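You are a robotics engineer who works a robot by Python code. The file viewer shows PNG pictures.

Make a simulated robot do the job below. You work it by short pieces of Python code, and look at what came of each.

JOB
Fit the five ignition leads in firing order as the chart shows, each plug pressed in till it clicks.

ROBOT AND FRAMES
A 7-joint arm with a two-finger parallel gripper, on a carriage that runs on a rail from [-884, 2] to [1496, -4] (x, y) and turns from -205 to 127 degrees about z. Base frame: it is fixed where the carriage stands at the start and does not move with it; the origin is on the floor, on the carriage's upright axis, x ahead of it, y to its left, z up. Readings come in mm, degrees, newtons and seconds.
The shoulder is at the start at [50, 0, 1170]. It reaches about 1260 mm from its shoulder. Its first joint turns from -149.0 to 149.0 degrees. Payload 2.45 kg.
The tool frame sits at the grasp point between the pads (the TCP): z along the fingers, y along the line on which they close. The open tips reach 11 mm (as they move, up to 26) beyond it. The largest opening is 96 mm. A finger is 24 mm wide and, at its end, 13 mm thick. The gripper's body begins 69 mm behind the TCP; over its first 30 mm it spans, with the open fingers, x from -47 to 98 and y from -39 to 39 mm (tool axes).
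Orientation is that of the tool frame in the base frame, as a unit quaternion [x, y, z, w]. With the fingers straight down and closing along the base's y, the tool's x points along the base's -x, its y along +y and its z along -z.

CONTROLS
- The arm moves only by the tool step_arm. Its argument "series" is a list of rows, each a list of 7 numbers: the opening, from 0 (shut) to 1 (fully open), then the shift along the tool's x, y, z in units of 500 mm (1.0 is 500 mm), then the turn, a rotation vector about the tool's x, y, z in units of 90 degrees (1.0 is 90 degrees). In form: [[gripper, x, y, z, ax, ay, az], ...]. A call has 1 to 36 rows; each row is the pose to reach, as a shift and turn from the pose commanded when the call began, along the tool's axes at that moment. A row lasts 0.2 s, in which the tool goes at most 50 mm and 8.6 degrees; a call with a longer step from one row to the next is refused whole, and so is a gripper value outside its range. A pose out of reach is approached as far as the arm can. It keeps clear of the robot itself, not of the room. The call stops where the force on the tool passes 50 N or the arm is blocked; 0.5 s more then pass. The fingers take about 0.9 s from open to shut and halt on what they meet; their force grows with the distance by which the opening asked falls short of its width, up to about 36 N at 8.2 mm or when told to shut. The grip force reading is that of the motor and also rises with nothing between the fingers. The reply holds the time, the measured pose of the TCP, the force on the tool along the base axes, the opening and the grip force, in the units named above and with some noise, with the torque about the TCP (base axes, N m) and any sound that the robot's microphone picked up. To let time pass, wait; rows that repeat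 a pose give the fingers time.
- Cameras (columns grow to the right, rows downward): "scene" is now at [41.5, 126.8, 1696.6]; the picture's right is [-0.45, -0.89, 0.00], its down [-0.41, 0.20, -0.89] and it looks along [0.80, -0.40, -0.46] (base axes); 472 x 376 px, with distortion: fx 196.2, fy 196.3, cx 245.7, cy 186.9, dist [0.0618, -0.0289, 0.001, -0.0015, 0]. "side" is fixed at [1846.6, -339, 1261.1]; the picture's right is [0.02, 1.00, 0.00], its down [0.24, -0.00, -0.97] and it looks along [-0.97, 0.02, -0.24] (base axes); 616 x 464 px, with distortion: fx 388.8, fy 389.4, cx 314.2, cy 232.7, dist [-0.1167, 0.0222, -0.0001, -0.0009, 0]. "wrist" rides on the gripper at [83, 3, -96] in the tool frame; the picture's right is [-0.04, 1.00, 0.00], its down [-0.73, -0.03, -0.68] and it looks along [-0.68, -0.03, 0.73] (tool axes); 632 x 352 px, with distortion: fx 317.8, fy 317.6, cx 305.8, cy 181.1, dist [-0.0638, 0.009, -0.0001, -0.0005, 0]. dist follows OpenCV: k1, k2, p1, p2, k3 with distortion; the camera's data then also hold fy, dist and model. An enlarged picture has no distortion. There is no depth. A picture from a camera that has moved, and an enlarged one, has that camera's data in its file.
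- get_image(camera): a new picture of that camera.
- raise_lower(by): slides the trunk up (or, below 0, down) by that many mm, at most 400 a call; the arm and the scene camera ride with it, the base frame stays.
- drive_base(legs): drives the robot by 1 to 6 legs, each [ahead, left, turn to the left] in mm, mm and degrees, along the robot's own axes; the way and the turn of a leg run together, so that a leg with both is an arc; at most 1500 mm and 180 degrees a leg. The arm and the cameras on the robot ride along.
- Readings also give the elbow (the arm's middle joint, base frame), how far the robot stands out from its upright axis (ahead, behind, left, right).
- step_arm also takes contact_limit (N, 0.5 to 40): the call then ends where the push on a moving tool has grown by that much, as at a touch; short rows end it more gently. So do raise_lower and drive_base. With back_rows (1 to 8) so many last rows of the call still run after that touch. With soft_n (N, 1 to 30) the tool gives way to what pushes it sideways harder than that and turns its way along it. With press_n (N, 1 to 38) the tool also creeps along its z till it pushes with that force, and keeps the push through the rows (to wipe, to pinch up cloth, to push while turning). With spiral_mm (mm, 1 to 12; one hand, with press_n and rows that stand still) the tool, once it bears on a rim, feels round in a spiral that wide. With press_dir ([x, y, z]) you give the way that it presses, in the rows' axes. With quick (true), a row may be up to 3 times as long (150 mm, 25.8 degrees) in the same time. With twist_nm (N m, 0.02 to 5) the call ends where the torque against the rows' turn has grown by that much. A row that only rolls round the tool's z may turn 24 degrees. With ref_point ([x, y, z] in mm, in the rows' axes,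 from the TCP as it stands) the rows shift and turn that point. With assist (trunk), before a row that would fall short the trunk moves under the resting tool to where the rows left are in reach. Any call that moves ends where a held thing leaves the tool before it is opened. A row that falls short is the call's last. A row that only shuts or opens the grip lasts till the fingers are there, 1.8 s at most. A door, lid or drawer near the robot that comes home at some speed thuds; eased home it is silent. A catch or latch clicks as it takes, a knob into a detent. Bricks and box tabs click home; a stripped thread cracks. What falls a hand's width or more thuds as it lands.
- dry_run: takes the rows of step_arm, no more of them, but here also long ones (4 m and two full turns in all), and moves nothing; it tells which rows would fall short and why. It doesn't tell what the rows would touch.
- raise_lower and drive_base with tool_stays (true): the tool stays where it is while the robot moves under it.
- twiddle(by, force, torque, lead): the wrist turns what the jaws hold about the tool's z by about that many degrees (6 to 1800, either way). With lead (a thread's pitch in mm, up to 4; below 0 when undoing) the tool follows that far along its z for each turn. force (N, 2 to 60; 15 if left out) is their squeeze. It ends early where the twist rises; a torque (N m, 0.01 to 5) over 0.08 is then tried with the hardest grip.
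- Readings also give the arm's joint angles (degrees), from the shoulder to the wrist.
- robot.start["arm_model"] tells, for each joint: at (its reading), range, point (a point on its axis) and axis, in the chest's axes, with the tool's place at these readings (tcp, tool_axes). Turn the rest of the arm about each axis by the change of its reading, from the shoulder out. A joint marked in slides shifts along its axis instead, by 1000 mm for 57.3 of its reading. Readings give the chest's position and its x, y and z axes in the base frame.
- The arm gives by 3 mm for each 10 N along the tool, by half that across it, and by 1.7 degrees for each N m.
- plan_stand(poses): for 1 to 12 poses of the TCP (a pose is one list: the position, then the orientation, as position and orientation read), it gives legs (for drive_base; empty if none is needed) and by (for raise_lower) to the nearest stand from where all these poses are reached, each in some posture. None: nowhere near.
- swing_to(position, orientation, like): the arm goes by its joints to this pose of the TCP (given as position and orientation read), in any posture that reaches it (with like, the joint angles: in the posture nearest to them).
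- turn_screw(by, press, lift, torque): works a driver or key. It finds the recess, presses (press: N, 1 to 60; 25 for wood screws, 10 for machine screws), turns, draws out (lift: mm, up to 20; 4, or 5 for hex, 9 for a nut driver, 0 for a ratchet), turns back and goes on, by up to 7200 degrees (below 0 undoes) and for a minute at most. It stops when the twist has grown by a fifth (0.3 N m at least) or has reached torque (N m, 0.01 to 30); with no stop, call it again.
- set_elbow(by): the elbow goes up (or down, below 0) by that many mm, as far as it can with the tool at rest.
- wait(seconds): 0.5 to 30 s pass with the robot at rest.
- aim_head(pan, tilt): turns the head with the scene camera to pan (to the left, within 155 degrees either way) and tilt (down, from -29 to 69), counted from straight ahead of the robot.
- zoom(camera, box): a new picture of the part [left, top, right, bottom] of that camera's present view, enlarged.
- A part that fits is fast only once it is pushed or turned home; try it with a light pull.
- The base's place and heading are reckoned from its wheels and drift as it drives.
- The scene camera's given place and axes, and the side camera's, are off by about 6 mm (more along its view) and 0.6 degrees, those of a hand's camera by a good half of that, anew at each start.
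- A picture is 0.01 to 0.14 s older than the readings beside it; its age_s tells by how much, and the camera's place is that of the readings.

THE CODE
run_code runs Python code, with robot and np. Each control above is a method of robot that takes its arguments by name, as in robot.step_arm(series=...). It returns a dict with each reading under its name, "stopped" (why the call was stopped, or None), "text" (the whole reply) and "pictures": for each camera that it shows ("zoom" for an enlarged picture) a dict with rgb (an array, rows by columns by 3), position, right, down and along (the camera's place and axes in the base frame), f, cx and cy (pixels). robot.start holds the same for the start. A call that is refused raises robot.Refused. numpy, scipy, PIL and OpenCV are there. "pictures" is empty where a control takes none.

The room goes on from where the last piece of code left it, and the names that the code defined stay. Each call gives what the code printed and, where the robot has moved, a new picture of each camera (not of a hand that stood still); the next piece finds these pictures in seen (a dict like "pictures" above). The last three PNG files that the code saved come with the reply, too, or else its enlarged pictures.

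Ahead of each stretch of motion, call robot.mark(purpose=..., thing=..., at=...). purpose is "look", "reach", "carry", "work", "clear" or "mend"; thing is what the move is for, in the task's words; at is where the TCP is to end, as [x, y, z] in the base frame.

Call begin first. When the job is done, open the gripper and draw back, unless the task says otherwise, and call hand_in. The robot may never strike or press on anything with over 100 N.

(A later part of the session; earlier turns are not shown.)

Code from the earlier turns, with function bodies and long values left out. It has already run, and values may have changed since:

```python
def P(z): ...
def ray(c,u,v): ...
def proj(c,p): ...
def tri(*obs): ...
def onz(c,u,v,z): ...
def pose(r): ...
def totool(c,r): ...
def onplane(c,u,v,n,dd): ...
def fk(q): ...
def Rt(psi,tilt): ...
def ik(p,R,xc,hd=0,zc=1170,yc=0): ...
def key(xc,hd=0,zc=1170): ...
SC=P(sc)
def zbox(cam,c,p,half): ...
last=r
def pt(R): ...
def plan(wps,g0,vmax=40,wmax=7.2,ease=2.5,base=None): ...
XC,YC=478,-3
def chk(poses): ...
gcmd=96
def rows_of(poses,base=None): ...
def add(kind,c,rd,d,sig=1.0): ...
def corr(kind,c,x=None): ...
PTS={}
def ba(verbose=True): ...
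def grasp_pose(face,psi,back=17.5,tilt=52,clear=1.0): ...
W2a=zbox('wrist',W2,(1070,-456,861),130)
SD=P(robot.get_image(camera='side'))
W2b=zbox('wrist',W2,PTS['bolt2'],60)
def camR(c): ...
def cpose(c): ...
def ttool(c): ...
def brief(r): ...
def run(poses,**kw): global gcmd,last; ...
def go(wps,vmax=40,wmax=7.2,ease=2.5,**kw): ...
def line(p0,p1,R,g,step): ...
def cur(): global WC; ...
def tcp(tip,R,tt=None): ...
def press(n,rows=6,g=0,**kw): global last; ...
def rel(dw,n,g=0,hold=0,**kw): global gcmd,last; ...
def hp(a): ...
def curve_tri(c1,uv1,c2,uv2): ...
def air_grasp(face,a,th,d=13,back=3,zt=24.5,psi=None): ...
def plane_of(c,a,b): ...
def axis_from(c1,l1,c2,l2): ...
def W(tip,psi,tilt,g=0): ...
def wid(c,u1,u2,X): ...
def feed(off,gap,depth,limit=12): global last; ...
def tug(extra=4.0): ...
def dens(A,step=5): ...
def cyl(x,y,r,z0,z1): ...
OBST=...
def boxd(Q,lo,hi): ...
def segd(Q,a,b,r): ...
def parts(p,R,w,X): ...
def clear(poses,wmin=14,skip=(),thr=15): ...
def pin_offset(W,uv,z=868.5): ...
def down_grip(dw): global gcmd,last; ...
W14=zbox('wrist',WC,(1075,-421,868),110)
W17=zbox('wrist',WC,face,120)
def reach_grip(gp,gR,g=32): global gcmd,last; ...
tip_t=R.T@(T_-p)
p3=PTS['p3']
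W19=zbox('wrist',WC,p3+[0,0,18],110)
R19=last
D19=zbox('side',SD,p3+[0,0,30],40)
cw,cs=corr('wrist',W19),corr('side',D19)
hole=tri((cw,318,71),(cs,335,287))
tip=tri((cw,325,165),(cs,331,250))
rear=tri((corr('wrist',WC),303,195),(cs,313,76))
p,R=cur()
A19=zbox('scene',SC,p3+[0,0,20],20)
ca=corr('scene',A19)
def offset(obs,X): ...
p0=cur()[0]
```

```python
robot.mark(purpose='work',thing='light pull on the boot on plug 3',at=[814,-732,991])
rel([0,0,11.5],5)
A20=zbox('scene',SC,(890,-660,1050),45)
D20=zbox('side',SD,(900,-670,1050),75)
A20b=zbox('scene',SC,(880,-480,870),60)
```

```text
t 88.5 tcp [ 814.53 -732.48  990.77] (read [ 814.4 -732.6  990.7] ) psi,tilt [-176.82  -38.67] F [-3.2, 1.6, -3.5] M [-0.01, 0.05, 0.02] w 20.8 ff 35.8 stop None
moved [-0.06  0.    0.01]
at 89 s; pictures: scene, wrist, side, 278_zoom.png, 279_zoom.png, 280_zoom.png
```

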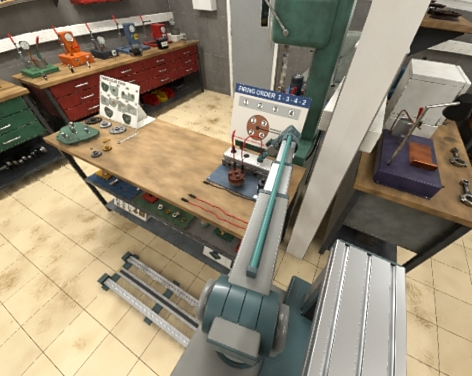

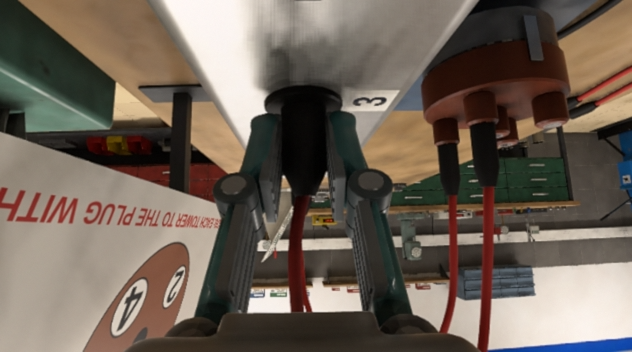

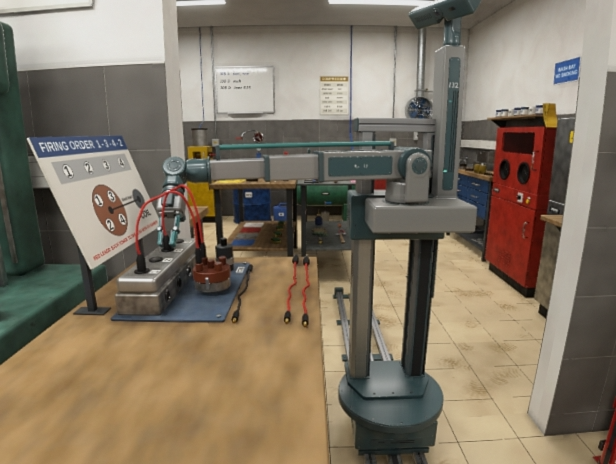

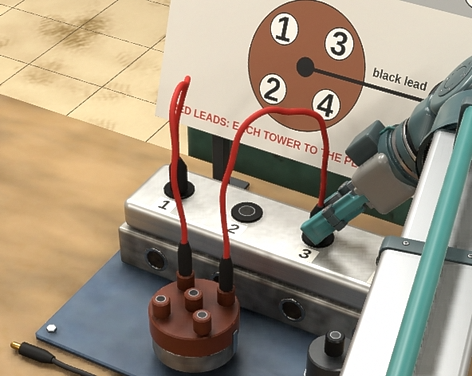

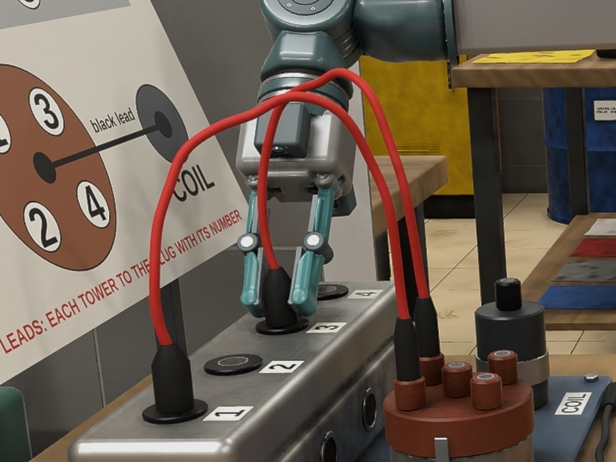

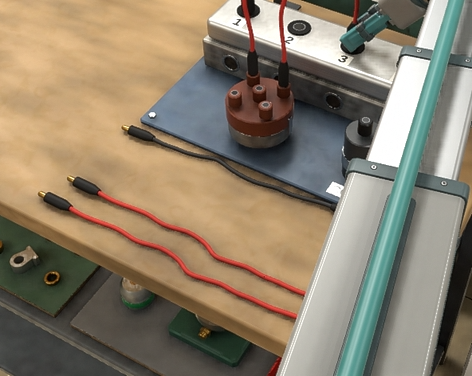

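```python
curve_tri(corr('scene',A20),[(225,255),(227,220),(229,180),(238,140),(250,118),(280,112),(310,113),(323,125),(324,170)],corr('side',D20),[(424,297),(416,240),(404,185),(385,130),(368,92),(342,73),(315,84),(285,97),(268,130),(262,190),(265,240),(274,268)])
c=corr('wrist',W14)
cw=corr('wrist',W17)
for uv in[(306,200),(325,204),(358,214)]:print(onz(cw,*uv,868.5))
c=corr('wrist',W2a)
for uv in[(499,125),(506,176)]:print(onz(c,*uv,868.5))
c=corr('scene',A20b)
for uv in[(123,127),(130,131),(155,139)]:print(onz(c,*uv,868.5))
```

```text
(225, 255) [array([ 875.55, -616.99,  994.89])]
(227, 220) [array([ 874.82, -620.12, 1037.37])]
(229, 180) [array([ 876.56, -626.86, 1079.  ])]
(238, 140) [array([ 873.64, -639.19, 1118.04]), array([ 909.16, -704.3 , 1069.04])]
(250, 118) [array([ 868.61, -652.72, 1135.14]), array([ 895.32, -703.55, 1099.61])]
(280, 112) [array([ 848.66, -674.95, 1135.91]), array([ 864.67, -707.89, 1113.16])]
(310, 113) [array([ 831.31, -704.88, 1123.97]), array([ 834.93, -713.  , 1118.43])]
(323, 125) [array([ 806.2 , -679.82, 1132.54]), array([ 825.94, -726.02, 1100.88])]
(324, 170) [array([ 793.67, -661.02, 1098.71]), array([ 825.62, -736.82, 1041.8 ])]
[ 661.5  -450.86  868.5 ]
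[ 665.99 -449.92  868.5 ]
[ 674.12 -448.91  868.5 ]
[1080.44 -503.24  868.5 ]
[1067.24 -504.09  868.5 ]
[1078.89 -504.02  868.5 ]
[1065.   -502.29  868.5 ]
[1023.89 -506.53  868.5 ]
at 89 s; pictures: none, as the robot has not moved
```

```python
ARCH3=np.array([[875,-616,953],[875,-617,995],[875,-620,1037],[877,-627,1079],[874,-639,1118],[869,-653,1135],[849,-675,1136],[833,-709,1121],[826,-726,1101],[826,-737,1042],[825,-732,1004],[825,-732,961]])
OBST['arch3']=(dens(ARCH3),3.5)
OBST['plate']=(np.array([[x,y,867.] for x in np.arange(672,1068,8) for y in np.arange(-560,-524,6)],float),0)
p,R=cur()
hd=np.array([np.cos(np.radians(3)),np.sin(np.radians(3)),0])
gp=np.array([1080.2,-503.2,885.8])-42.3*hd;gR=Rt(3,52)
wps=[(p-55*R[:,2],R,32),((770,-665,1060),Rt(160,-28),32),((800,-535,1050),Rt(105,-5),28),((965,-480,990),Rt(28,34),26),(gp+[-3,2,35],Rt(4,51),26),(gp+[0,0,12],gR,26)]
ps=plan(wps,32,36,7,base=(p,R));chk(ps);clear(ps+[(gp,gR,26)])
```

```text
n 34 min [  56.84   77.26  579.71   -1.06 -104.03  -83.88] max [ 81.47  99.57 752.69  52.96 -58.22 101.67]
close: {('head', 'pad'): (11.7, 0), ('arch3', 'pad'): (12.3, 0), ('towers', 'body'): (7.8, 33), ('plate', 'pad'): (-0.9, 34), ('cap', 'body'): (8.4, 34), ('table', 'pad'): (2.8, 34), ('towers', 'flange'): (15.0, 34)}
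at 89 s; pictures: none, as the robot has not moved
```

```python
c=corr('wrist',W2b)
for uv,z in[((163,100),861.2),((183,350),861.2),((174,68),865.5),((192,350),865.5),((200,72),867),((218,350),867),((44,52),868.5),((72,292),868.5)]:print(uv,onz(c,*uv,z))
Dk=zbox('side',SD,(1055,-515,868),18)
Ak=zbox('scene',SC,(1055,-515,868),15)
```

```text
(163, 100) [1062.16 -527.61  861.2 ]
(183, 350) [1031.93 -527.34  861.2 ]
(174, 68) [1065.18 -527.73  865.5 ]
(192, 350) [1031.75 -526.87  865.5 ]
(200, 72) [1064.28 -530.19  867.  ]
(218, 350) [1031.61 -529.29  867.  ]
(44, 52) [1066.96 -511.66  868.5 ]
(72, 292) [1038.63 -512.74  868.5 ]
at 89 s; pictures: 283_zoom.png, 284_zoom.png
```

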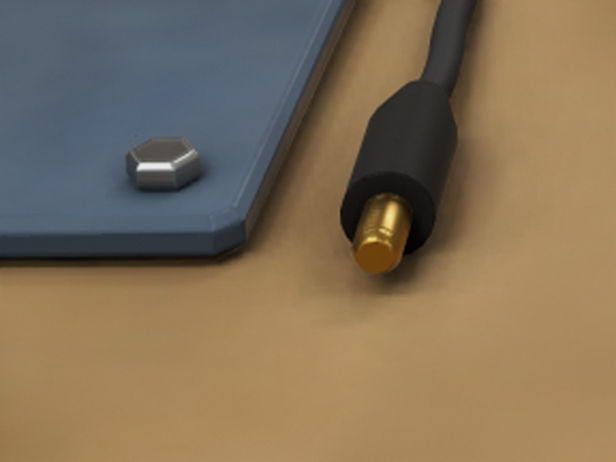

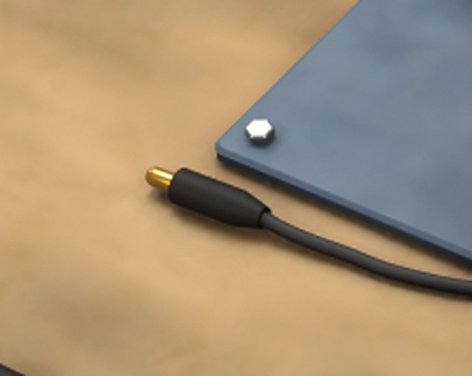

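```python
OBST['plate']=(np.array([[x,y,867.] for x in np.arange(672,1068,6) for y in np.arange(-560,-529,5)]+[[x,-527.4,864.5] for x in np.arange(672,1068,3)],float),0)
gp=np.array([1080.3-42.3,-502.6,885.8]);gR=Rt(2,52)
robot.mark(purpose='clear',thing='spark-plug boot of lead 3',at=[780,-734,1033])
rel([-0.5,0.3,-1.3],1,g=32)
p,R=cur()
wps=[(p-55*R[:,2],R,32),((770,-665,1060),Rt(160,-28),32),((800,-535,1050),Rt(105,-5),28),((965,-478,990),Rt(28,34),22),(gp+[-3,2,35],Rt(3,51),22),(gp+[0,0,13],gR,22)]
robot.mark(purpose='reach',thing='plug of the black lead',at=[float(v) for v in gp])
go(wps,vmax=36,wmax=7)
W21=zbox('wrist',WC,(1057,-510,868),110)
Dk=zbox('side',SD,(1055,-510,875),22)
```

```text
t 89.4 tcp [ 816.46 -732.29  991.69] (read [ 815.6 -732.3  991.4] ) psi,tilt [-176.74  -39.09] F [0.1, -0.3, 0.4] M [-0.02, 0.0, -0.01] w 32.6 ff 0.0 stop None
moved [1.93 0.19 0.92]
n 34 min [  56.54   77.25  580.03   -1.07 -104.07  -84.03] max [ 81.46  99.57 752.42  52.76 -57.21 102.38]
t 96.7 tcp [1037.32 -503.64  898.54] (read [1036.7 -503.9  898.2] ) psi,tilt [ 1.87 51.58] F [0.2, -0.6, 0.3] M [0.01, 0.0, -0.01] w 22.7 ff 0.0 stop None
at 97 s; pictures: scene, wrist, side, 294_zoom.png, 295_zoom.png
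```

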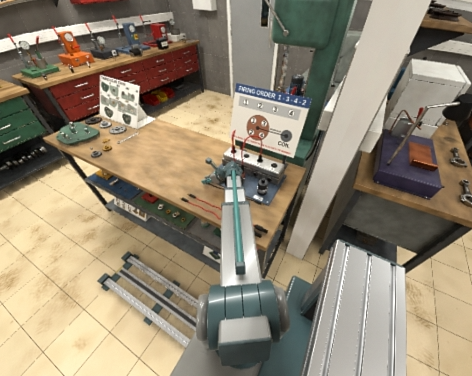

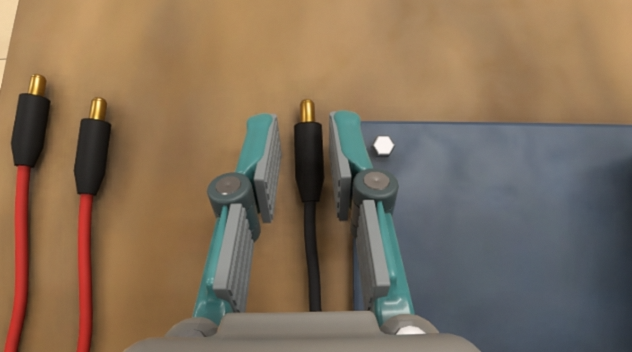

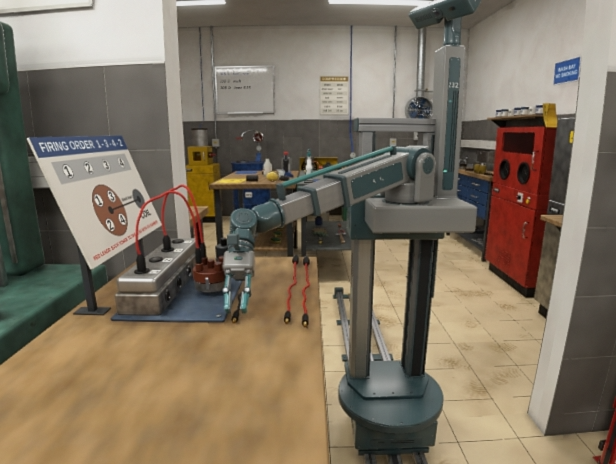

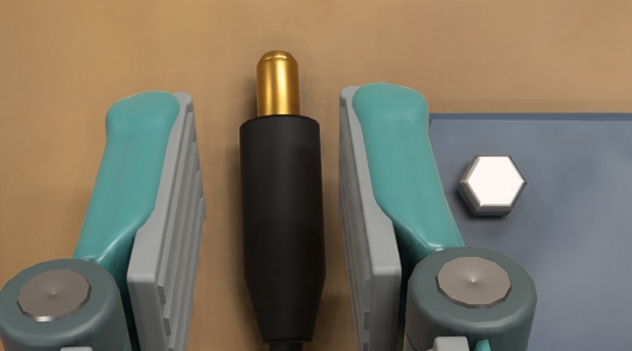

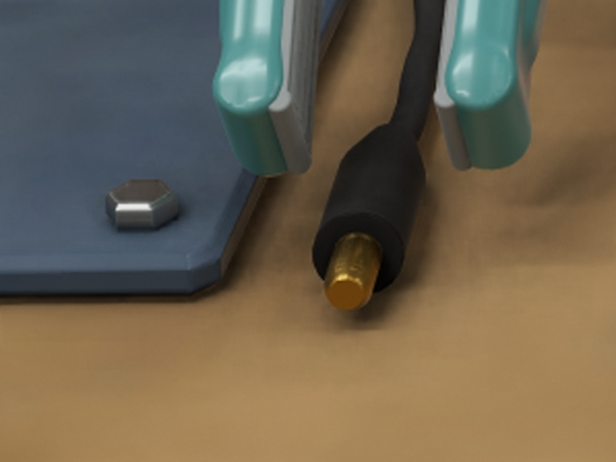

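```python
d,p,R=pin_offset(W21,(277.5,52));print(d)
for uv in[(280,120),(283,200),(285,275),(324,200)]:print(uv,pin_offset(W21,uv)[0])
print('bolt',pin_offset(W21,(496,181),873.2)[0]+p,PTS['bolt2'])
T=corr('wrist',ttool(W21))
for uv in[(340,170),(205,200)]:print(R@onplane(T,*uv,[1,0,0],-11.5))
c=corr('side',Dk)
for uv in[(307,168),(243,160),(452,165)]:print(onplane(c,*uv,[1,0,0],1049.5))
print(onplane(c,345,291,[1,0,0],1080),onplane(c,359,252,[1,0,0],1066.5))
```

```text
[ 43.34  -0.37 -30.04]
(280, 120) [ 30.12  -0.92 -30.04]
(283, 200) [ 15.    -1.56 -30.04]
(285, 275) [  1.21  -1.99 -30.04]
(324, 200) [ 14.99  -8.98 -30.04]
bolt [1054.51 -542.59  873.2 ] [1054.28 -542.23  872.99]
[ 20.85 -11.93 -30.89]
[ 13.99  12.18 -26.09]
[1049.5  -515.66  874.91]
[1049.5  -526.23  876.46]
[1049.5  -491.47  875.22]
[1080.   -503.99  867.95] [1066.5  -504.22  868.03]
at 97 s; pictures: none, as the robot has not moved
```

```python
p,R=cur();dw=np.array([0.8,1.6,885.9-p[2]])
ps=plan([(p+[0.8,1.6,-5],R,gcmd),(p+dw,R,gcmd)],gcmd,vmax=4,ease=1,base=(p,R))
run(ps,contact_limit=5)
if not last['stopped']: rel([0,0,0],1,g=0,hold=1)
W22=zbox('wrist',WC,(1057,-510,868),110)
Dk=zbox('side',SD,(1055,-510,875),22)
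```

```text
t 98.2 tcp [1036.96 -501.37  885.94] (read [1035.9 -501.5  886.3] ) psi,tilt [ 1.98 52.02] F [0.7, 0.1, -1.0] M [-0.02, -0.01, -0.01] w 22.7 ff 0.0 stop None
t 99.1 tcp [1036.95 -501.38  885.84] (read [1035.9 -501.5  886.2] ) psi,tilt [ 1.98 52.01] F [0.1, -0.3, -0.5] M [-0.03, -0.02, 0.01] w 14.0 ff 35.9 stop None
    mean force: [-0.2, -0.06, 0.45]
moved [-0.01 -0.01 -0.1 ]
at 99 s; pictures: scene, wrist, side, 311_zoom.png, 312_zoom.png
```

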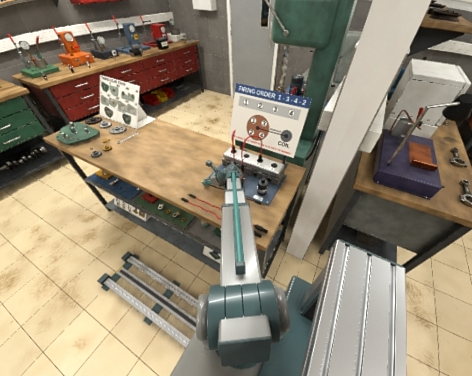

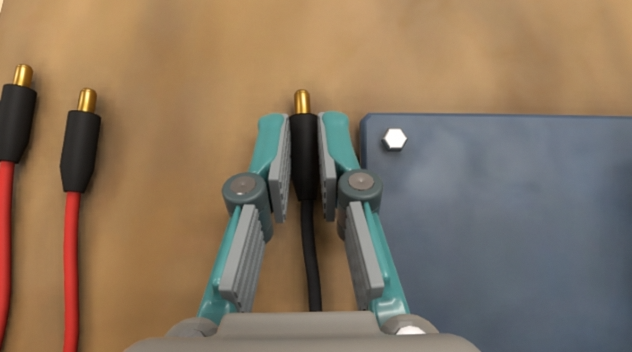

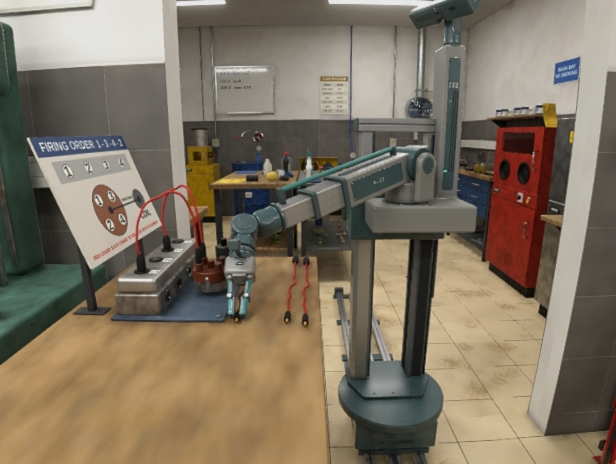

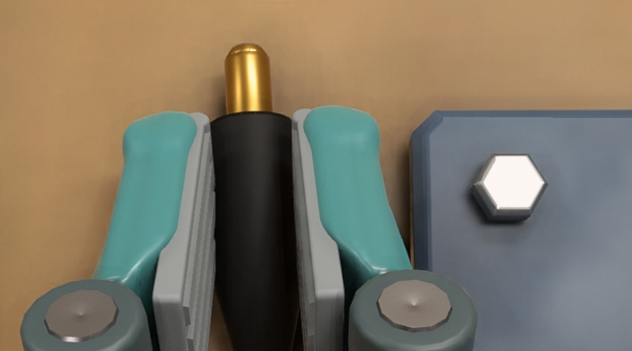

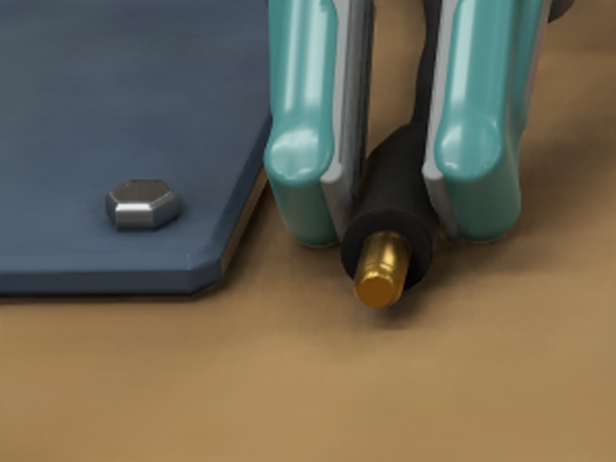

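```python
d,p,R=pin_offset(W22,(247,44));tip_t=R.T@d;print(tip_t);tip_t[1]=0.1
tc=PTS['tc'];tip0=p+R@tip_t
wps=[W(tip0+[-4,6,40],4,47),W((1005,-478,972),42,6),W((915,-525,992),82,-31),W(tc+[1,16,27],90,-38),W(tc+[0,0,15],90,-38)]
robot.mark(purpose='carry',thing='black lead plug to the centre tower',at=[float(v) for v in tcp(tc-[0,0,14],Rt(90,-38))])
ps=plan(wps,0,30,6.5,base=(p,R));chk(ps);clear(ps+[W(tc-[0,0,14],90,-38)],thr=12)
run(ps)
W23=zbox('wrist',WC,tc+[0,0,25],130);R23=last
D23=zbox('side',SD,tc+[0,0,22],28)
D23b=zbox('side',SD,(850,-550,980),110)
```

```text
[13.09 -0.54 44.94]
n 24 min [ 44.63  76.74 560.34 -26.82 -95.75  46.44] max [ 56.48  96.43 675.73  52.41 -57.17 108.3 ]
close: {('table', 'pad'): (7.4, 0), ('plate', 'pad'): (7.6, 0), ('towers', 'pad'): (4.9, 24)}
t 104.4 tcp [ 898.4  -573.98 1010.1 ] (read [ 899.  -573.9 1009.3] ) psi,tilt [ 89.98 -38.11] F [0.2, -0.2, 0.6] M [0.01, -0.02, 0.0] w 14.0 ff 36.2 stop None
at 104 s; pictures: scene, wrist, side, 318_zoom.png, 319_zoom.png, 320_zoom.png
```

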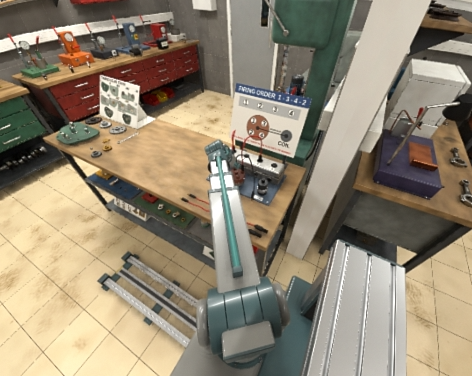

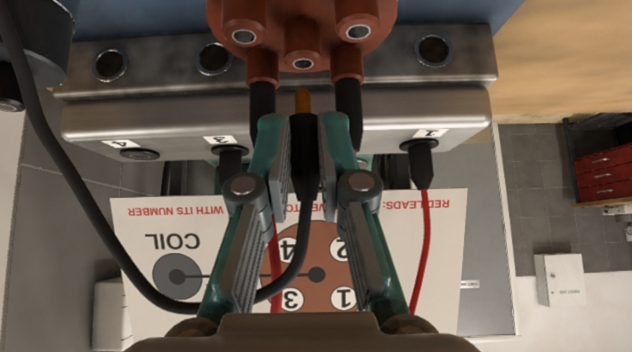

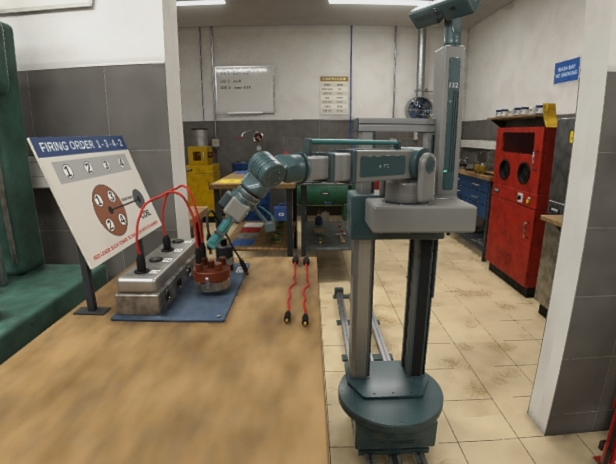

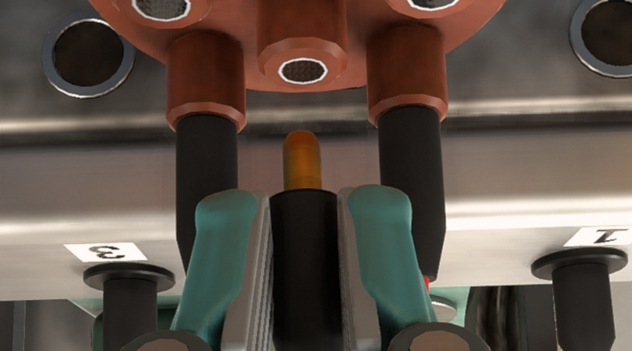

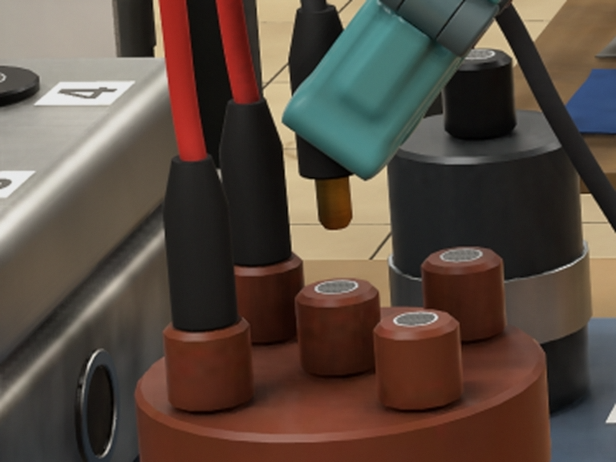

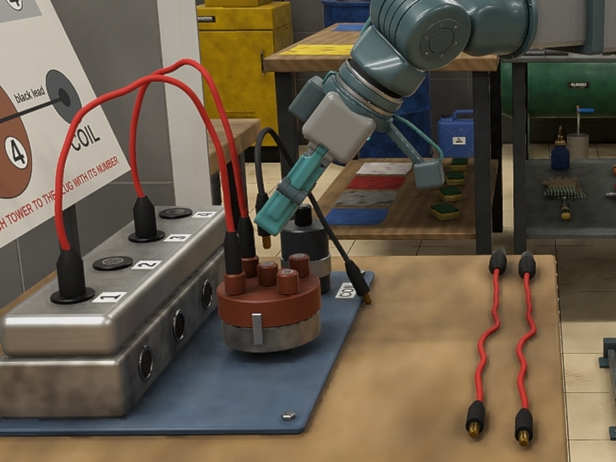

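```python
cw,cs=corr('wrist',W23),corr('side',D23)
off=offset([(cw,(303,71),(302,133),(1,3)),(cs,(336,287),(336,227),(1,2))],tc)
tip=tri((cw,302,133),(cs,336,227));rear=tri((corr('wrist',WC),306,200),(cs,314,8));print(tip,rear)
p0=cur()[0]
robot.mark(purpose='work',thing='press black plug into the centre tower',at=[float(v) for v in p0+[0,-1,-28]])
if np.abs(off[:2]).max()<3:
    feed(off[:2],off[2],8,limit=8)
    if p0[2]-cur()[0][2]>off[2]+4:
        press(23,rows=7)
print('total',cur()[0]-p0)
Dz=zbox('side',SD,tc+[0,0,22],28);Wz=zbox('wrist',WC,tc+[0,0,12],90)
```

```text
offset [-0.55  0.88 14.68] res [-0.02  0.52  0.1   0.37] sd [0.21 0.25 0.41]
(array([ 897.67, -591.55,  967.56]), array([0.02, 0.02])) (array([ 897.86, -593.04, 1021.74]), array([0., 0.]))
t 106.7 tcp [ 900.25 -574.45  991.41] (read [ 900.1 -574.   990.9] ) psi,tilt [ 89.96 -38.15] F [-0.5, 1.2, 4.4] M [0.0, -0.01, -0.04] w 14.0 ff 36.1 stop None
moved [  1.86  -0.47 -18.7 ] depth 4.015187963577782
t 108.4 tcp [ 899.32 -573.88  981.73] (read [ 899.5 -573.1  982.3] ) psi,tilt [ 90.1  -38.96] F [0.1, 1.8, 18.4] M [-0.28, -0.07, -0.02] w 14.0 ff 35.9 stop None
    mean force: [-0.72, 1.76, 9.37]
    heard: snap
moved [-0.93  0.57 -9.68]
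total [  0.92   0.1  -28.37]
at 108 s; pictures: scene, wrist, side, 334_zoom.png, 335_zoom.png
```

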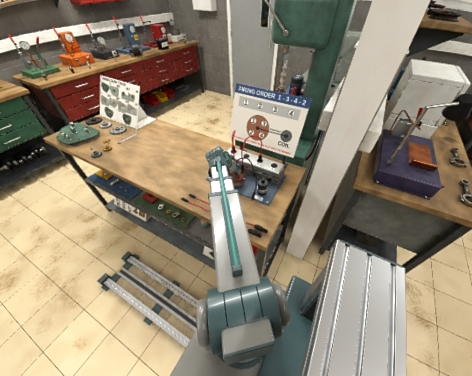

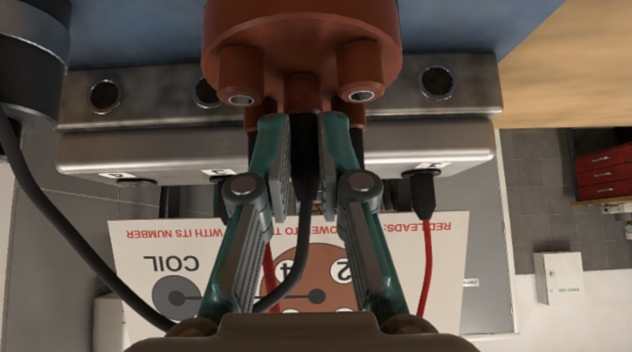

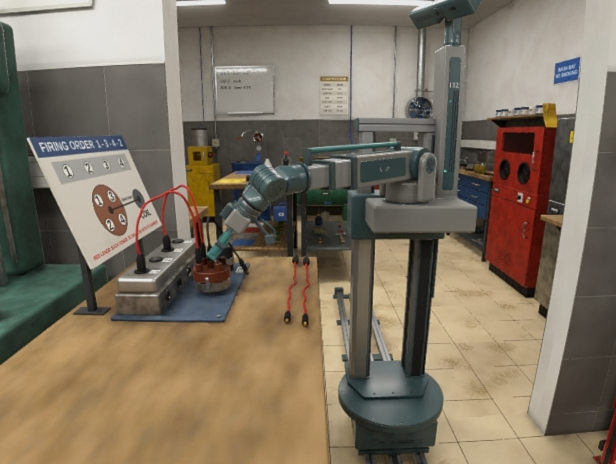

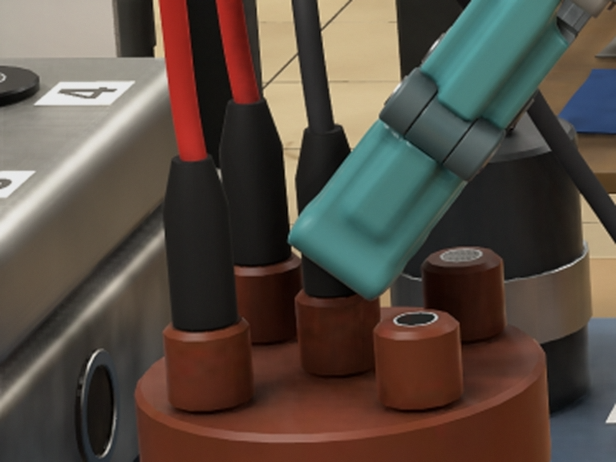

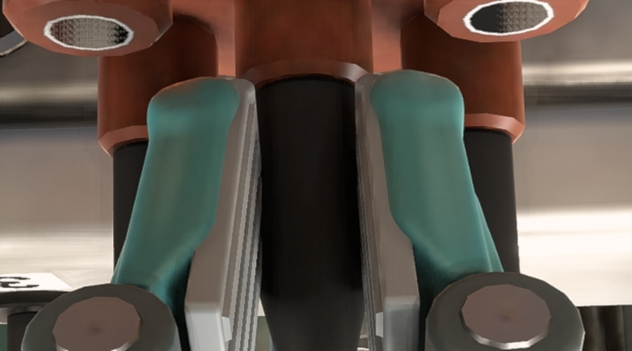

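```python
robot.mark(purpose='work',thing='light pull on the plug in the centre tower',at=[899,-574,982])
rel([0,0,10.5],5)
A24=zbox('scene',SC,(750,-535,900),24)
D24=zbox('side',SD,(750,-535,900),30)
A24b=zbox('scene',SC,(800,-560,980),50)
```

```text
t 109.5 tcp [ 898.63 -574.94  982.52] (read [ 898.4 -574.5  982. ] ) psi,tilt [ 89.93 -37.84] F [-2.2, 4.0, -4.2] M [0.18, 0.05, -0.02] w 14.0 ff 36.0 stop None
moved [-0.69 -1.05  0.79]
at 110 s; pictures: scene, wrist, side, 341_zoom.png, 342_zoom.png, 343_zoom.png
```

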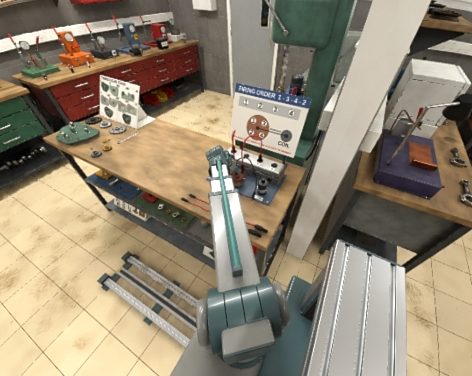

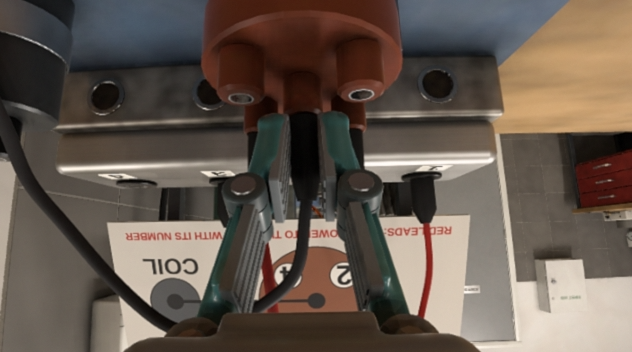

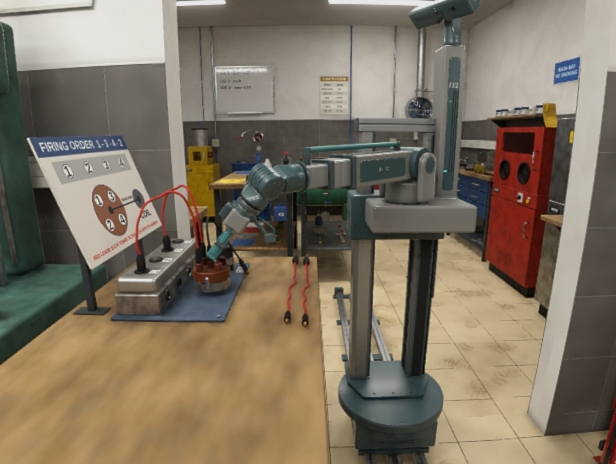

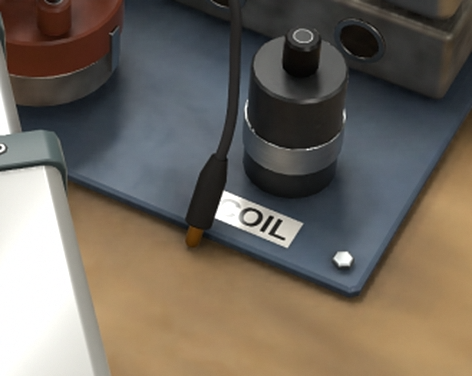

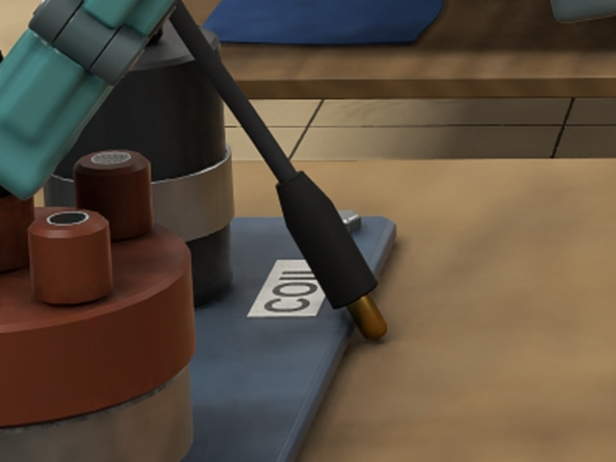

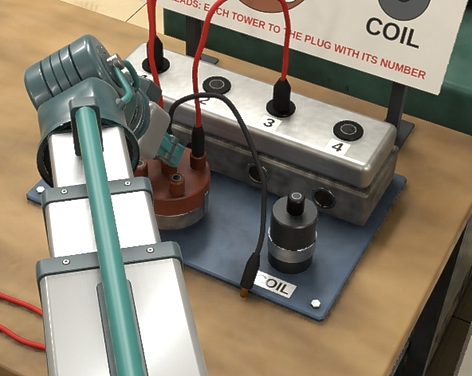

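```python
ca,cd=corr('scene',A24),corr('side',D24)
bt=tri((ca,192,246),(cd,376,337));bf=tri((ca,198,225),(cd,354,296));br=tri((ca,220,155),(cd,290,178))
print(bt,bf,br,hp(bt[0]-br[0]),np.linalg.norm(bt[0]-br[0]))
a=bt[0]-br[0];a/=np.linalg.norm(a);face=bt[0]-a*13.8
gp,gR=air_grasp(face,a,39,d=11,back=3.5);print(gp,pt(gR),ik(gp,gR,XC))
Wk=corr('wrist',WC)
curve_tri(corr('scene',A24b),[(172,105),(185,96),(210,95),(235,115),(255,160),(263,200),(260,240)],Wk,[(304,200),(303,250),(288,283),(258,305),(220,330),(170,326),(130,300),(80,245),(40,200),(10,150),(0,110)])
```

```text
(array([ 762.16, -519.46,  861.46]), array([0.37, 0.37])) (array([ 761.73, -525.1 ,  873.82]), array([0.76, 0.76])) (array([ 760.26, -543.4 ,  910.63]), array([0.69, 0.69])) (np.float64(85.45278103788706), np.float64(63.96926088660416)) 54.721468701314414
[ 761.6  -526.56  906.48] (np.float64(85.45278103788706), np.float64(-12.969260886604163)) [ 63.59  84.39 536.39  -6.92 -73.33  32.3 ]
(172, 105) [array([ 891.3 , -591.72, 1031.45])]
(185, 96) [array([ 892.28, -619.64, 1025.51]), array([ 885.77, -608.63, 1035.32])]
(210, 95) [array([ 851.76, -602.85, 1053.32])]
(235, 115) [array([ 819.73, -598.78, 1042.3 ])]
(255, 160) [array([ 787.46, -585.17, 1003.92])]
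(263, 200) [array([ 768.52, -570.44,  965.69])]
(260, 240) []
at 110 s; pictures: none, as the robot has not moved
```

```python
OBST['free']=(dens([[900,-592,953],[900,-592,995],[891,-592,1031],[875,-598,1048],[852,-603,1053],[820,-599,1042],[787,-585,1004],[768,-570,966],[762,-553,930]]),3.5)
p,R=cur()
pre=gp-40*gR[:,2]
wps=[(p-38*R[:,2]+[0,8,0],R,28),((835,-505,1005),Rt(88,-26),32),(pre+[3,4,18],gR,34),(pre,gR,34)]
ps=plan(wps,26,30,6.5,base=(p,R));chk(ps);clear(ps+[(gp,gR,28)])
robot.mark(purpose='clear',thing='black plug in the centre tower',at=[899,-544,1012])
rel([-0.3,0.6,-1.6],1,g=26)
p,R=cur();wps[0]=(p-38*R[:,2]+[0,8,0],R,28)
robot.mark(purpose='reach',thing='coil plug of the black lead',at=[float(v) for v in gp])
go(wps,vmax=30,wmax=6.5)
W25=zbox('wrist',WC,face+[0,-5,12],110);R25=last
D25=zbox('side',SD,(750,-535,900),30)
```

```text
n 11 min [ 47.96  88.53 512.84 -27.46 -79.76  32.44] max [ 63.35  93.35 573.01  -6.92 -61.23  48.43]
close: {('towers', 'pad'): (6.9, 0), ('free', 'pad'): (8.2, 0), ('plate', 'pad'): (14.3, 11)}
t 110.5 tcp [ 899.55 -575.08  982.55] (read [ 899.7 -574.7  982.4] ) psi,tilt [ 89.91 -38.04] F [-0.1, -0.2, -0.8] M [0.01, 0.02, 0.04] w 25.9 ff 0.2 stop None
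moved [ 0.91 -0.15  0.03]
n 11 min [ 47.91  88.53 512.86 -27.52 -79.76  32.44] max [ 63.35  93.35 572.76  -6.92 -60.94  48.69]
t 113.1 tcp [ 763.22 -517.47  946.64] (read [ 762.7 -517.3  945.9] ) psi,tilt [ 85.57 -13.28] F [-0.3, 0.9, -1.1] M [0.01, 0.02, 0.0] w 32.6 ff 0.1 stop None
at 113 s; pictures: scene, wrist, side, 355_zoom.png, 356_zoom.png
```

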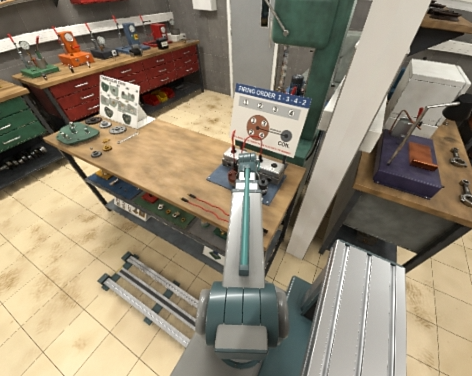

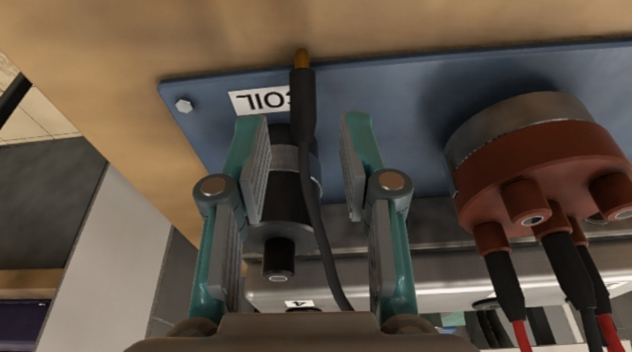

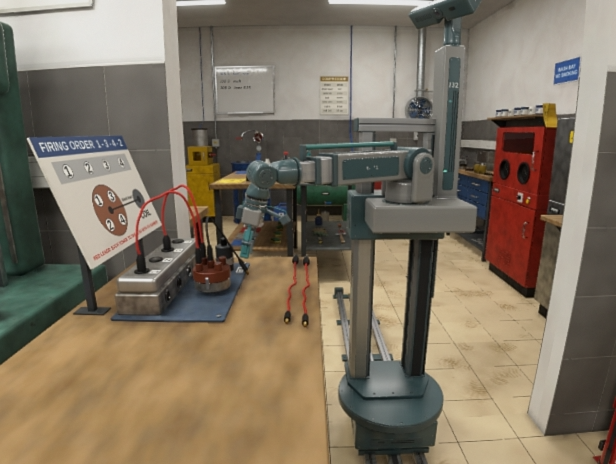

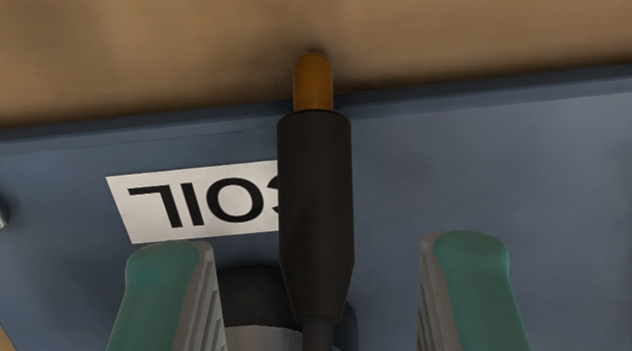

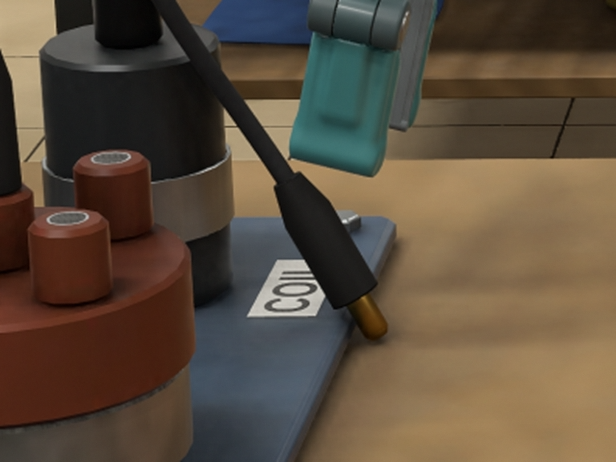

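```python
W25b=zbox('wrist',WC,PTS['coil'],55);W25c=zbox('wrist',WC,PTS['bolt1'],55)
cw,cs=corr('wrist',W25),corr('side',D25)
T_,F_,S_=axis_from(cw,[(313,54),(314,122),(318,320)],cs,[(376,337),(290,178)])
print(T_,F_,S_,hp(T_-S_),np.linalg.norm(T_-F_),np.linalg.norm(F_-S_),wid(cw,(277,124),(351,124),F_))
a=(T_-S_)/np.linalg.norm(T_-S_)
gp,gR=air_grasp(F_,a,39,d=11,back=3.5);print(gp,pt(gR))
reach_grip(gp,gR,g=26)
W26=zbox('wrist',WC,F_,120)
D26=zbox('side',SD,(750,-535,900),30)
print(proj(corr('wrist',W25b),PTS['coil']),proj(corr('wrist',W25c),PTS['bolt1']))
```

```text
[ 763.17 -518.84  860.43] [ 762.51 -525.23  873.73] [ 760.89 -542.94  910.77] (np.float64(84.60784231934724), np.float64(64.32033273901983)) 14.77693972079102 41.09091916445846 14.90093998665416
[ 762.42 -526.09  906.36] (np.float64(84.60784231934724), np.float64(-13.320332739019847))
close: {}
t 115.4 tcp [ 760.16 -526.19  906.2 ] (read [ 759.8 -526.7  906.1] ) psi,tilt [ 84.42 -13.32] F [0.4, -0.4, -1.1] M [0.0, -0.01, 0.02] w 14.1 ff 35.8 stop None
    mean force: [0.04, 0.03, -0.13]
[313.51 169.51] [325.01 186.09]
at 115 s; pictures: scene, wrist, side, 359_zoom.png, 363_zoom.png, 364_zoom.png
```

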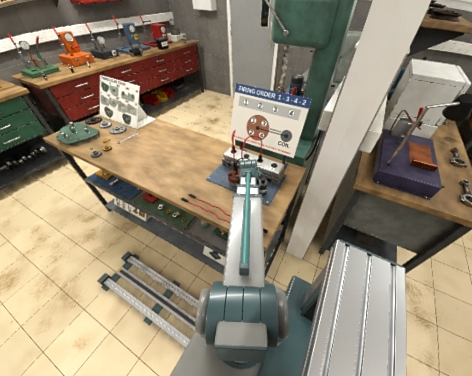

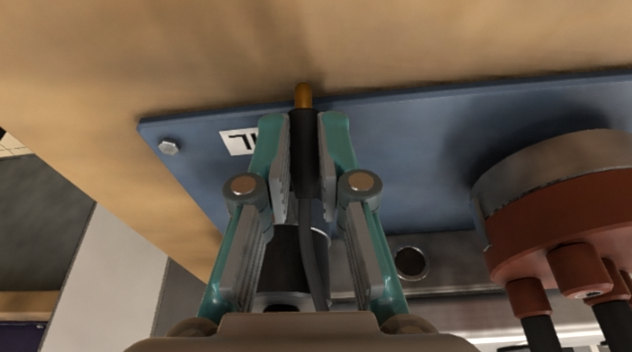

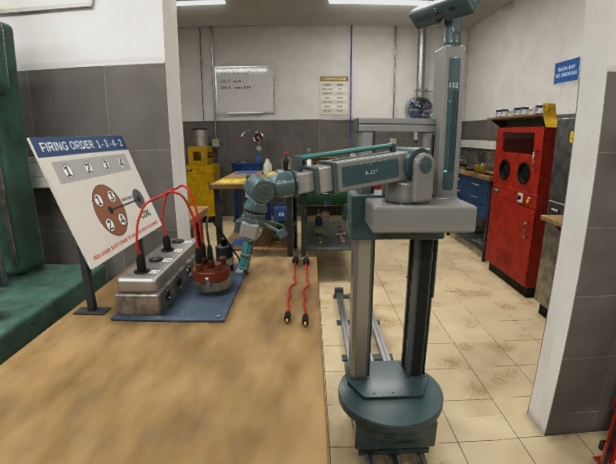

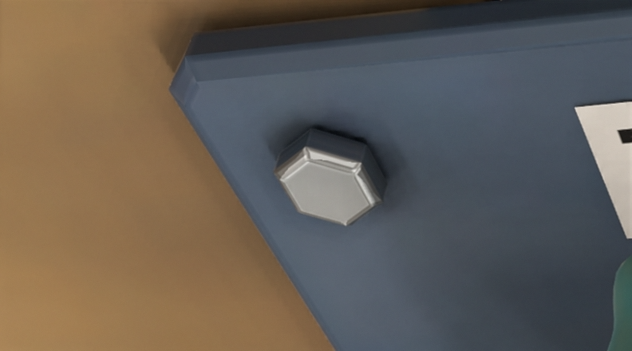

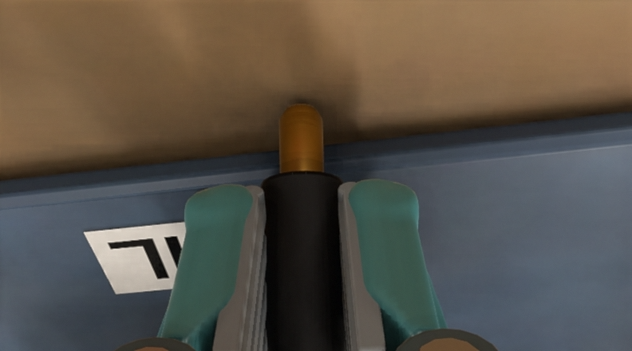

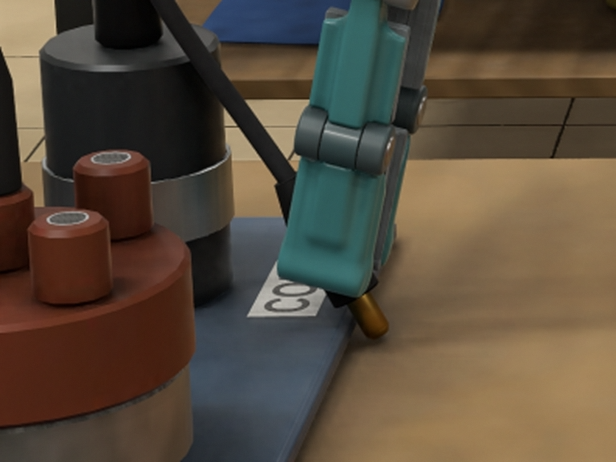

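```python
del OBST['free']
p,R=cur();tip_t=R.T@(T_-p);ax_t=R.T@a;print(tip_t,ax_t);tip_t[1]=0.2
th=np.degrees(np.arctan2(ax_t[0],ax_t[2]));print(th)
co=PTS['coil'];print(co)
wps=[W((760,-520,905),86,-20),W((750,-540,975),93,-35),W(co+[2,14,24],99,-th),W(co+[0,0,15],100,-th)]
robot.mark(purpose='carry',thing='black lead plug to the coil',at=[float(v) for v in tcp(co-[0,0,14],Rt(100,-th))])
ps=plan(wps,0,22,5,base=(p,R));chk(ps);clear(ps,thr=12)
run(ps)
W27=zbox('wrist',WC,co+[0,0,25],130);R27=last
D27=zbox('side',SD,co+[0,0,22],26)
D27b=zbox('side',SD,(800,-590,1020),80)
```

```text
[17.95  2.31 42.79] [ 0.63 -0.    0.78]
38.99931936754323
[ 739.29 -591.81  967.9 ]
n 11 min [ 61.75  84.66 457.59 -15.92 -73.05  15.54] max [ 67.68  94.25 529.97  -7.7  -55.16  34.  ]
close: {}
t 117.2 tcp [ 753.57 -532.38 1013.  ] (read [ 753.6 -532.3 1012.6] ) psi,tilt [ 91.93 -32.97] F [0.3, -0.8, 0.1] M [0.02, 0.01, 0.02] w 14.1 ff 35.8 stop None
    out of reach, approached as far as the arm can: row 7 (row 7: joint 3, 4 at its end (1 is at the shoulder); short by 9.0 mm and 3.0 degrees)
at 117 s; pictures: scene, wrist, side, 370_zoom.png, 371_zoom.png, 372_zoom.png
```

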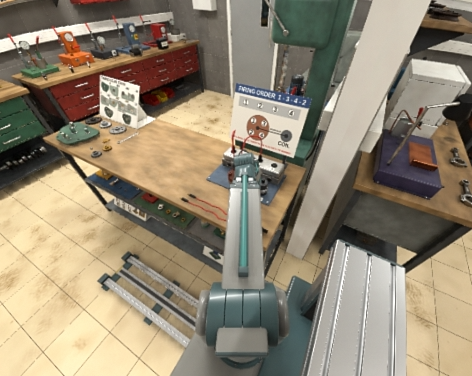

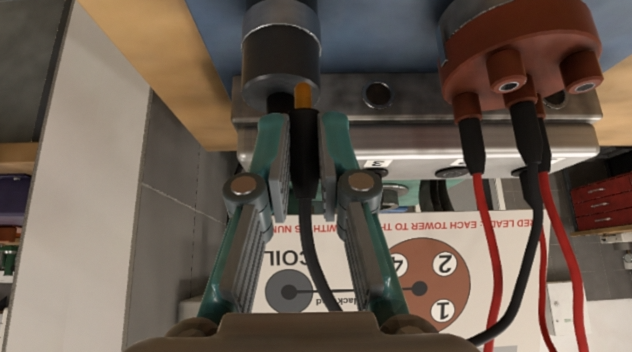

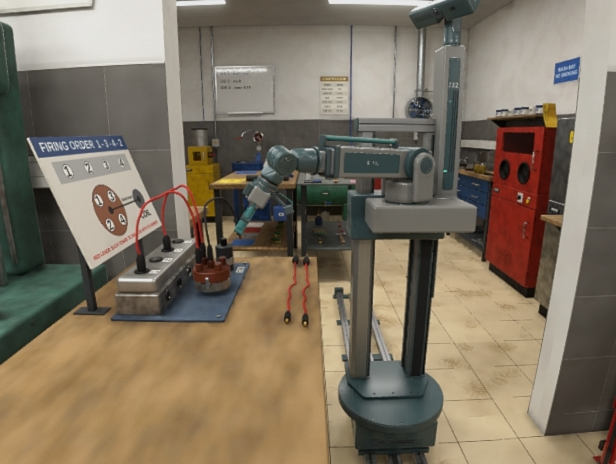

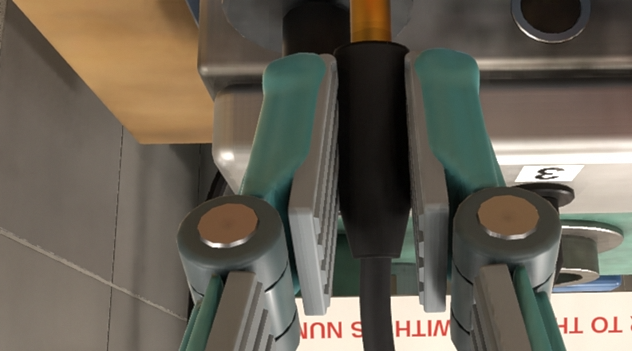

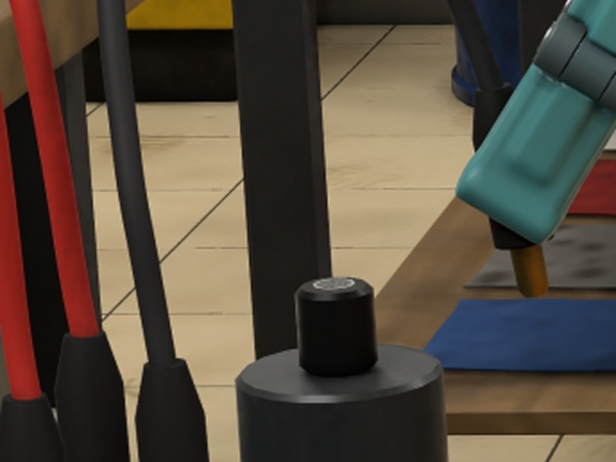

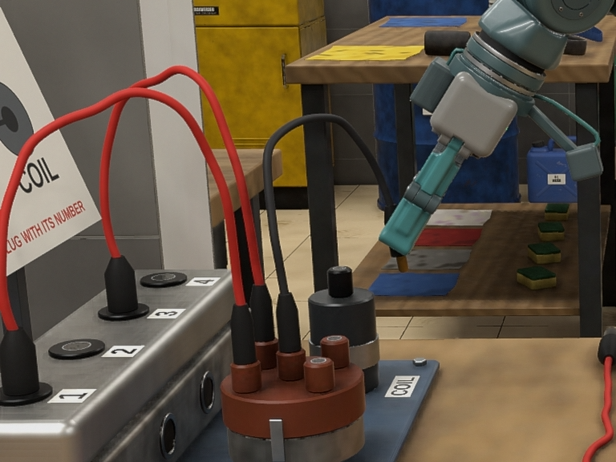

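```python
p,R=cur();print(ik(p,R,XC,0.4,1170,YC),last['joint angles'])
wps=[W(co+[3,16,22],112,-37.5),W(co+[0,0,15],135,-th)]
ps=plan(wps,0,22,6,base=(p,R));chk(ps);clear(ps,thr=12)
print([round(ik(q[0],q[1],XC,0.4,1170,YC)[2]) for q in ps+[W(co-[0,0,14],135,-th)]])
dr=robot.dry_run(series=rows_of(ps,(p,R)))['text'];print(dr)
if 'every row' in dr:
    robot.mark(purpose='carry',thing='black lead plug to the coil',at=[float(v) for v in tcp(co-[0,0,14],Rt(135,-th))])
    run(ps)
    W27=zbox('wrist',WC,co+[0,0,25],130);R27=last
    D27=zbox('side',SD,co+[0,0,22],26)
    A27=zbox('scene',SC,co+[0,0,22],20)
```

```text
[ 62.07  93.02 468.63 -15.78 -63.8   29.65] [62.2, 93.0, 0.2, 0.2, -15.7, -63.8, 29.6]
n 10 min [ 62.52  92.98 466.55 -15.09 -63.24 -38.18] max [ 78.09  94.49 495.81  22.92 -56.89  28.01]
close: {}
[468, 467, 467, 468, 471, 475, 482, 489, 494, 496, 495]
every row is in reach
t 119.6 tcp [ 730.34 -580.21 1026.18] (read [ 730.1 -580.3 1025.4] ) psi,tilt [134.88 -38.83] F [-0.4, 0.4, -0.3] M [0.01, -0.01, 0.03] w 14.1 ff 35.9 stop None
at 120 s; pictures: scene, wrist, side, 379_zoom.png, 380_zoom.png, 381_zoom.png
```

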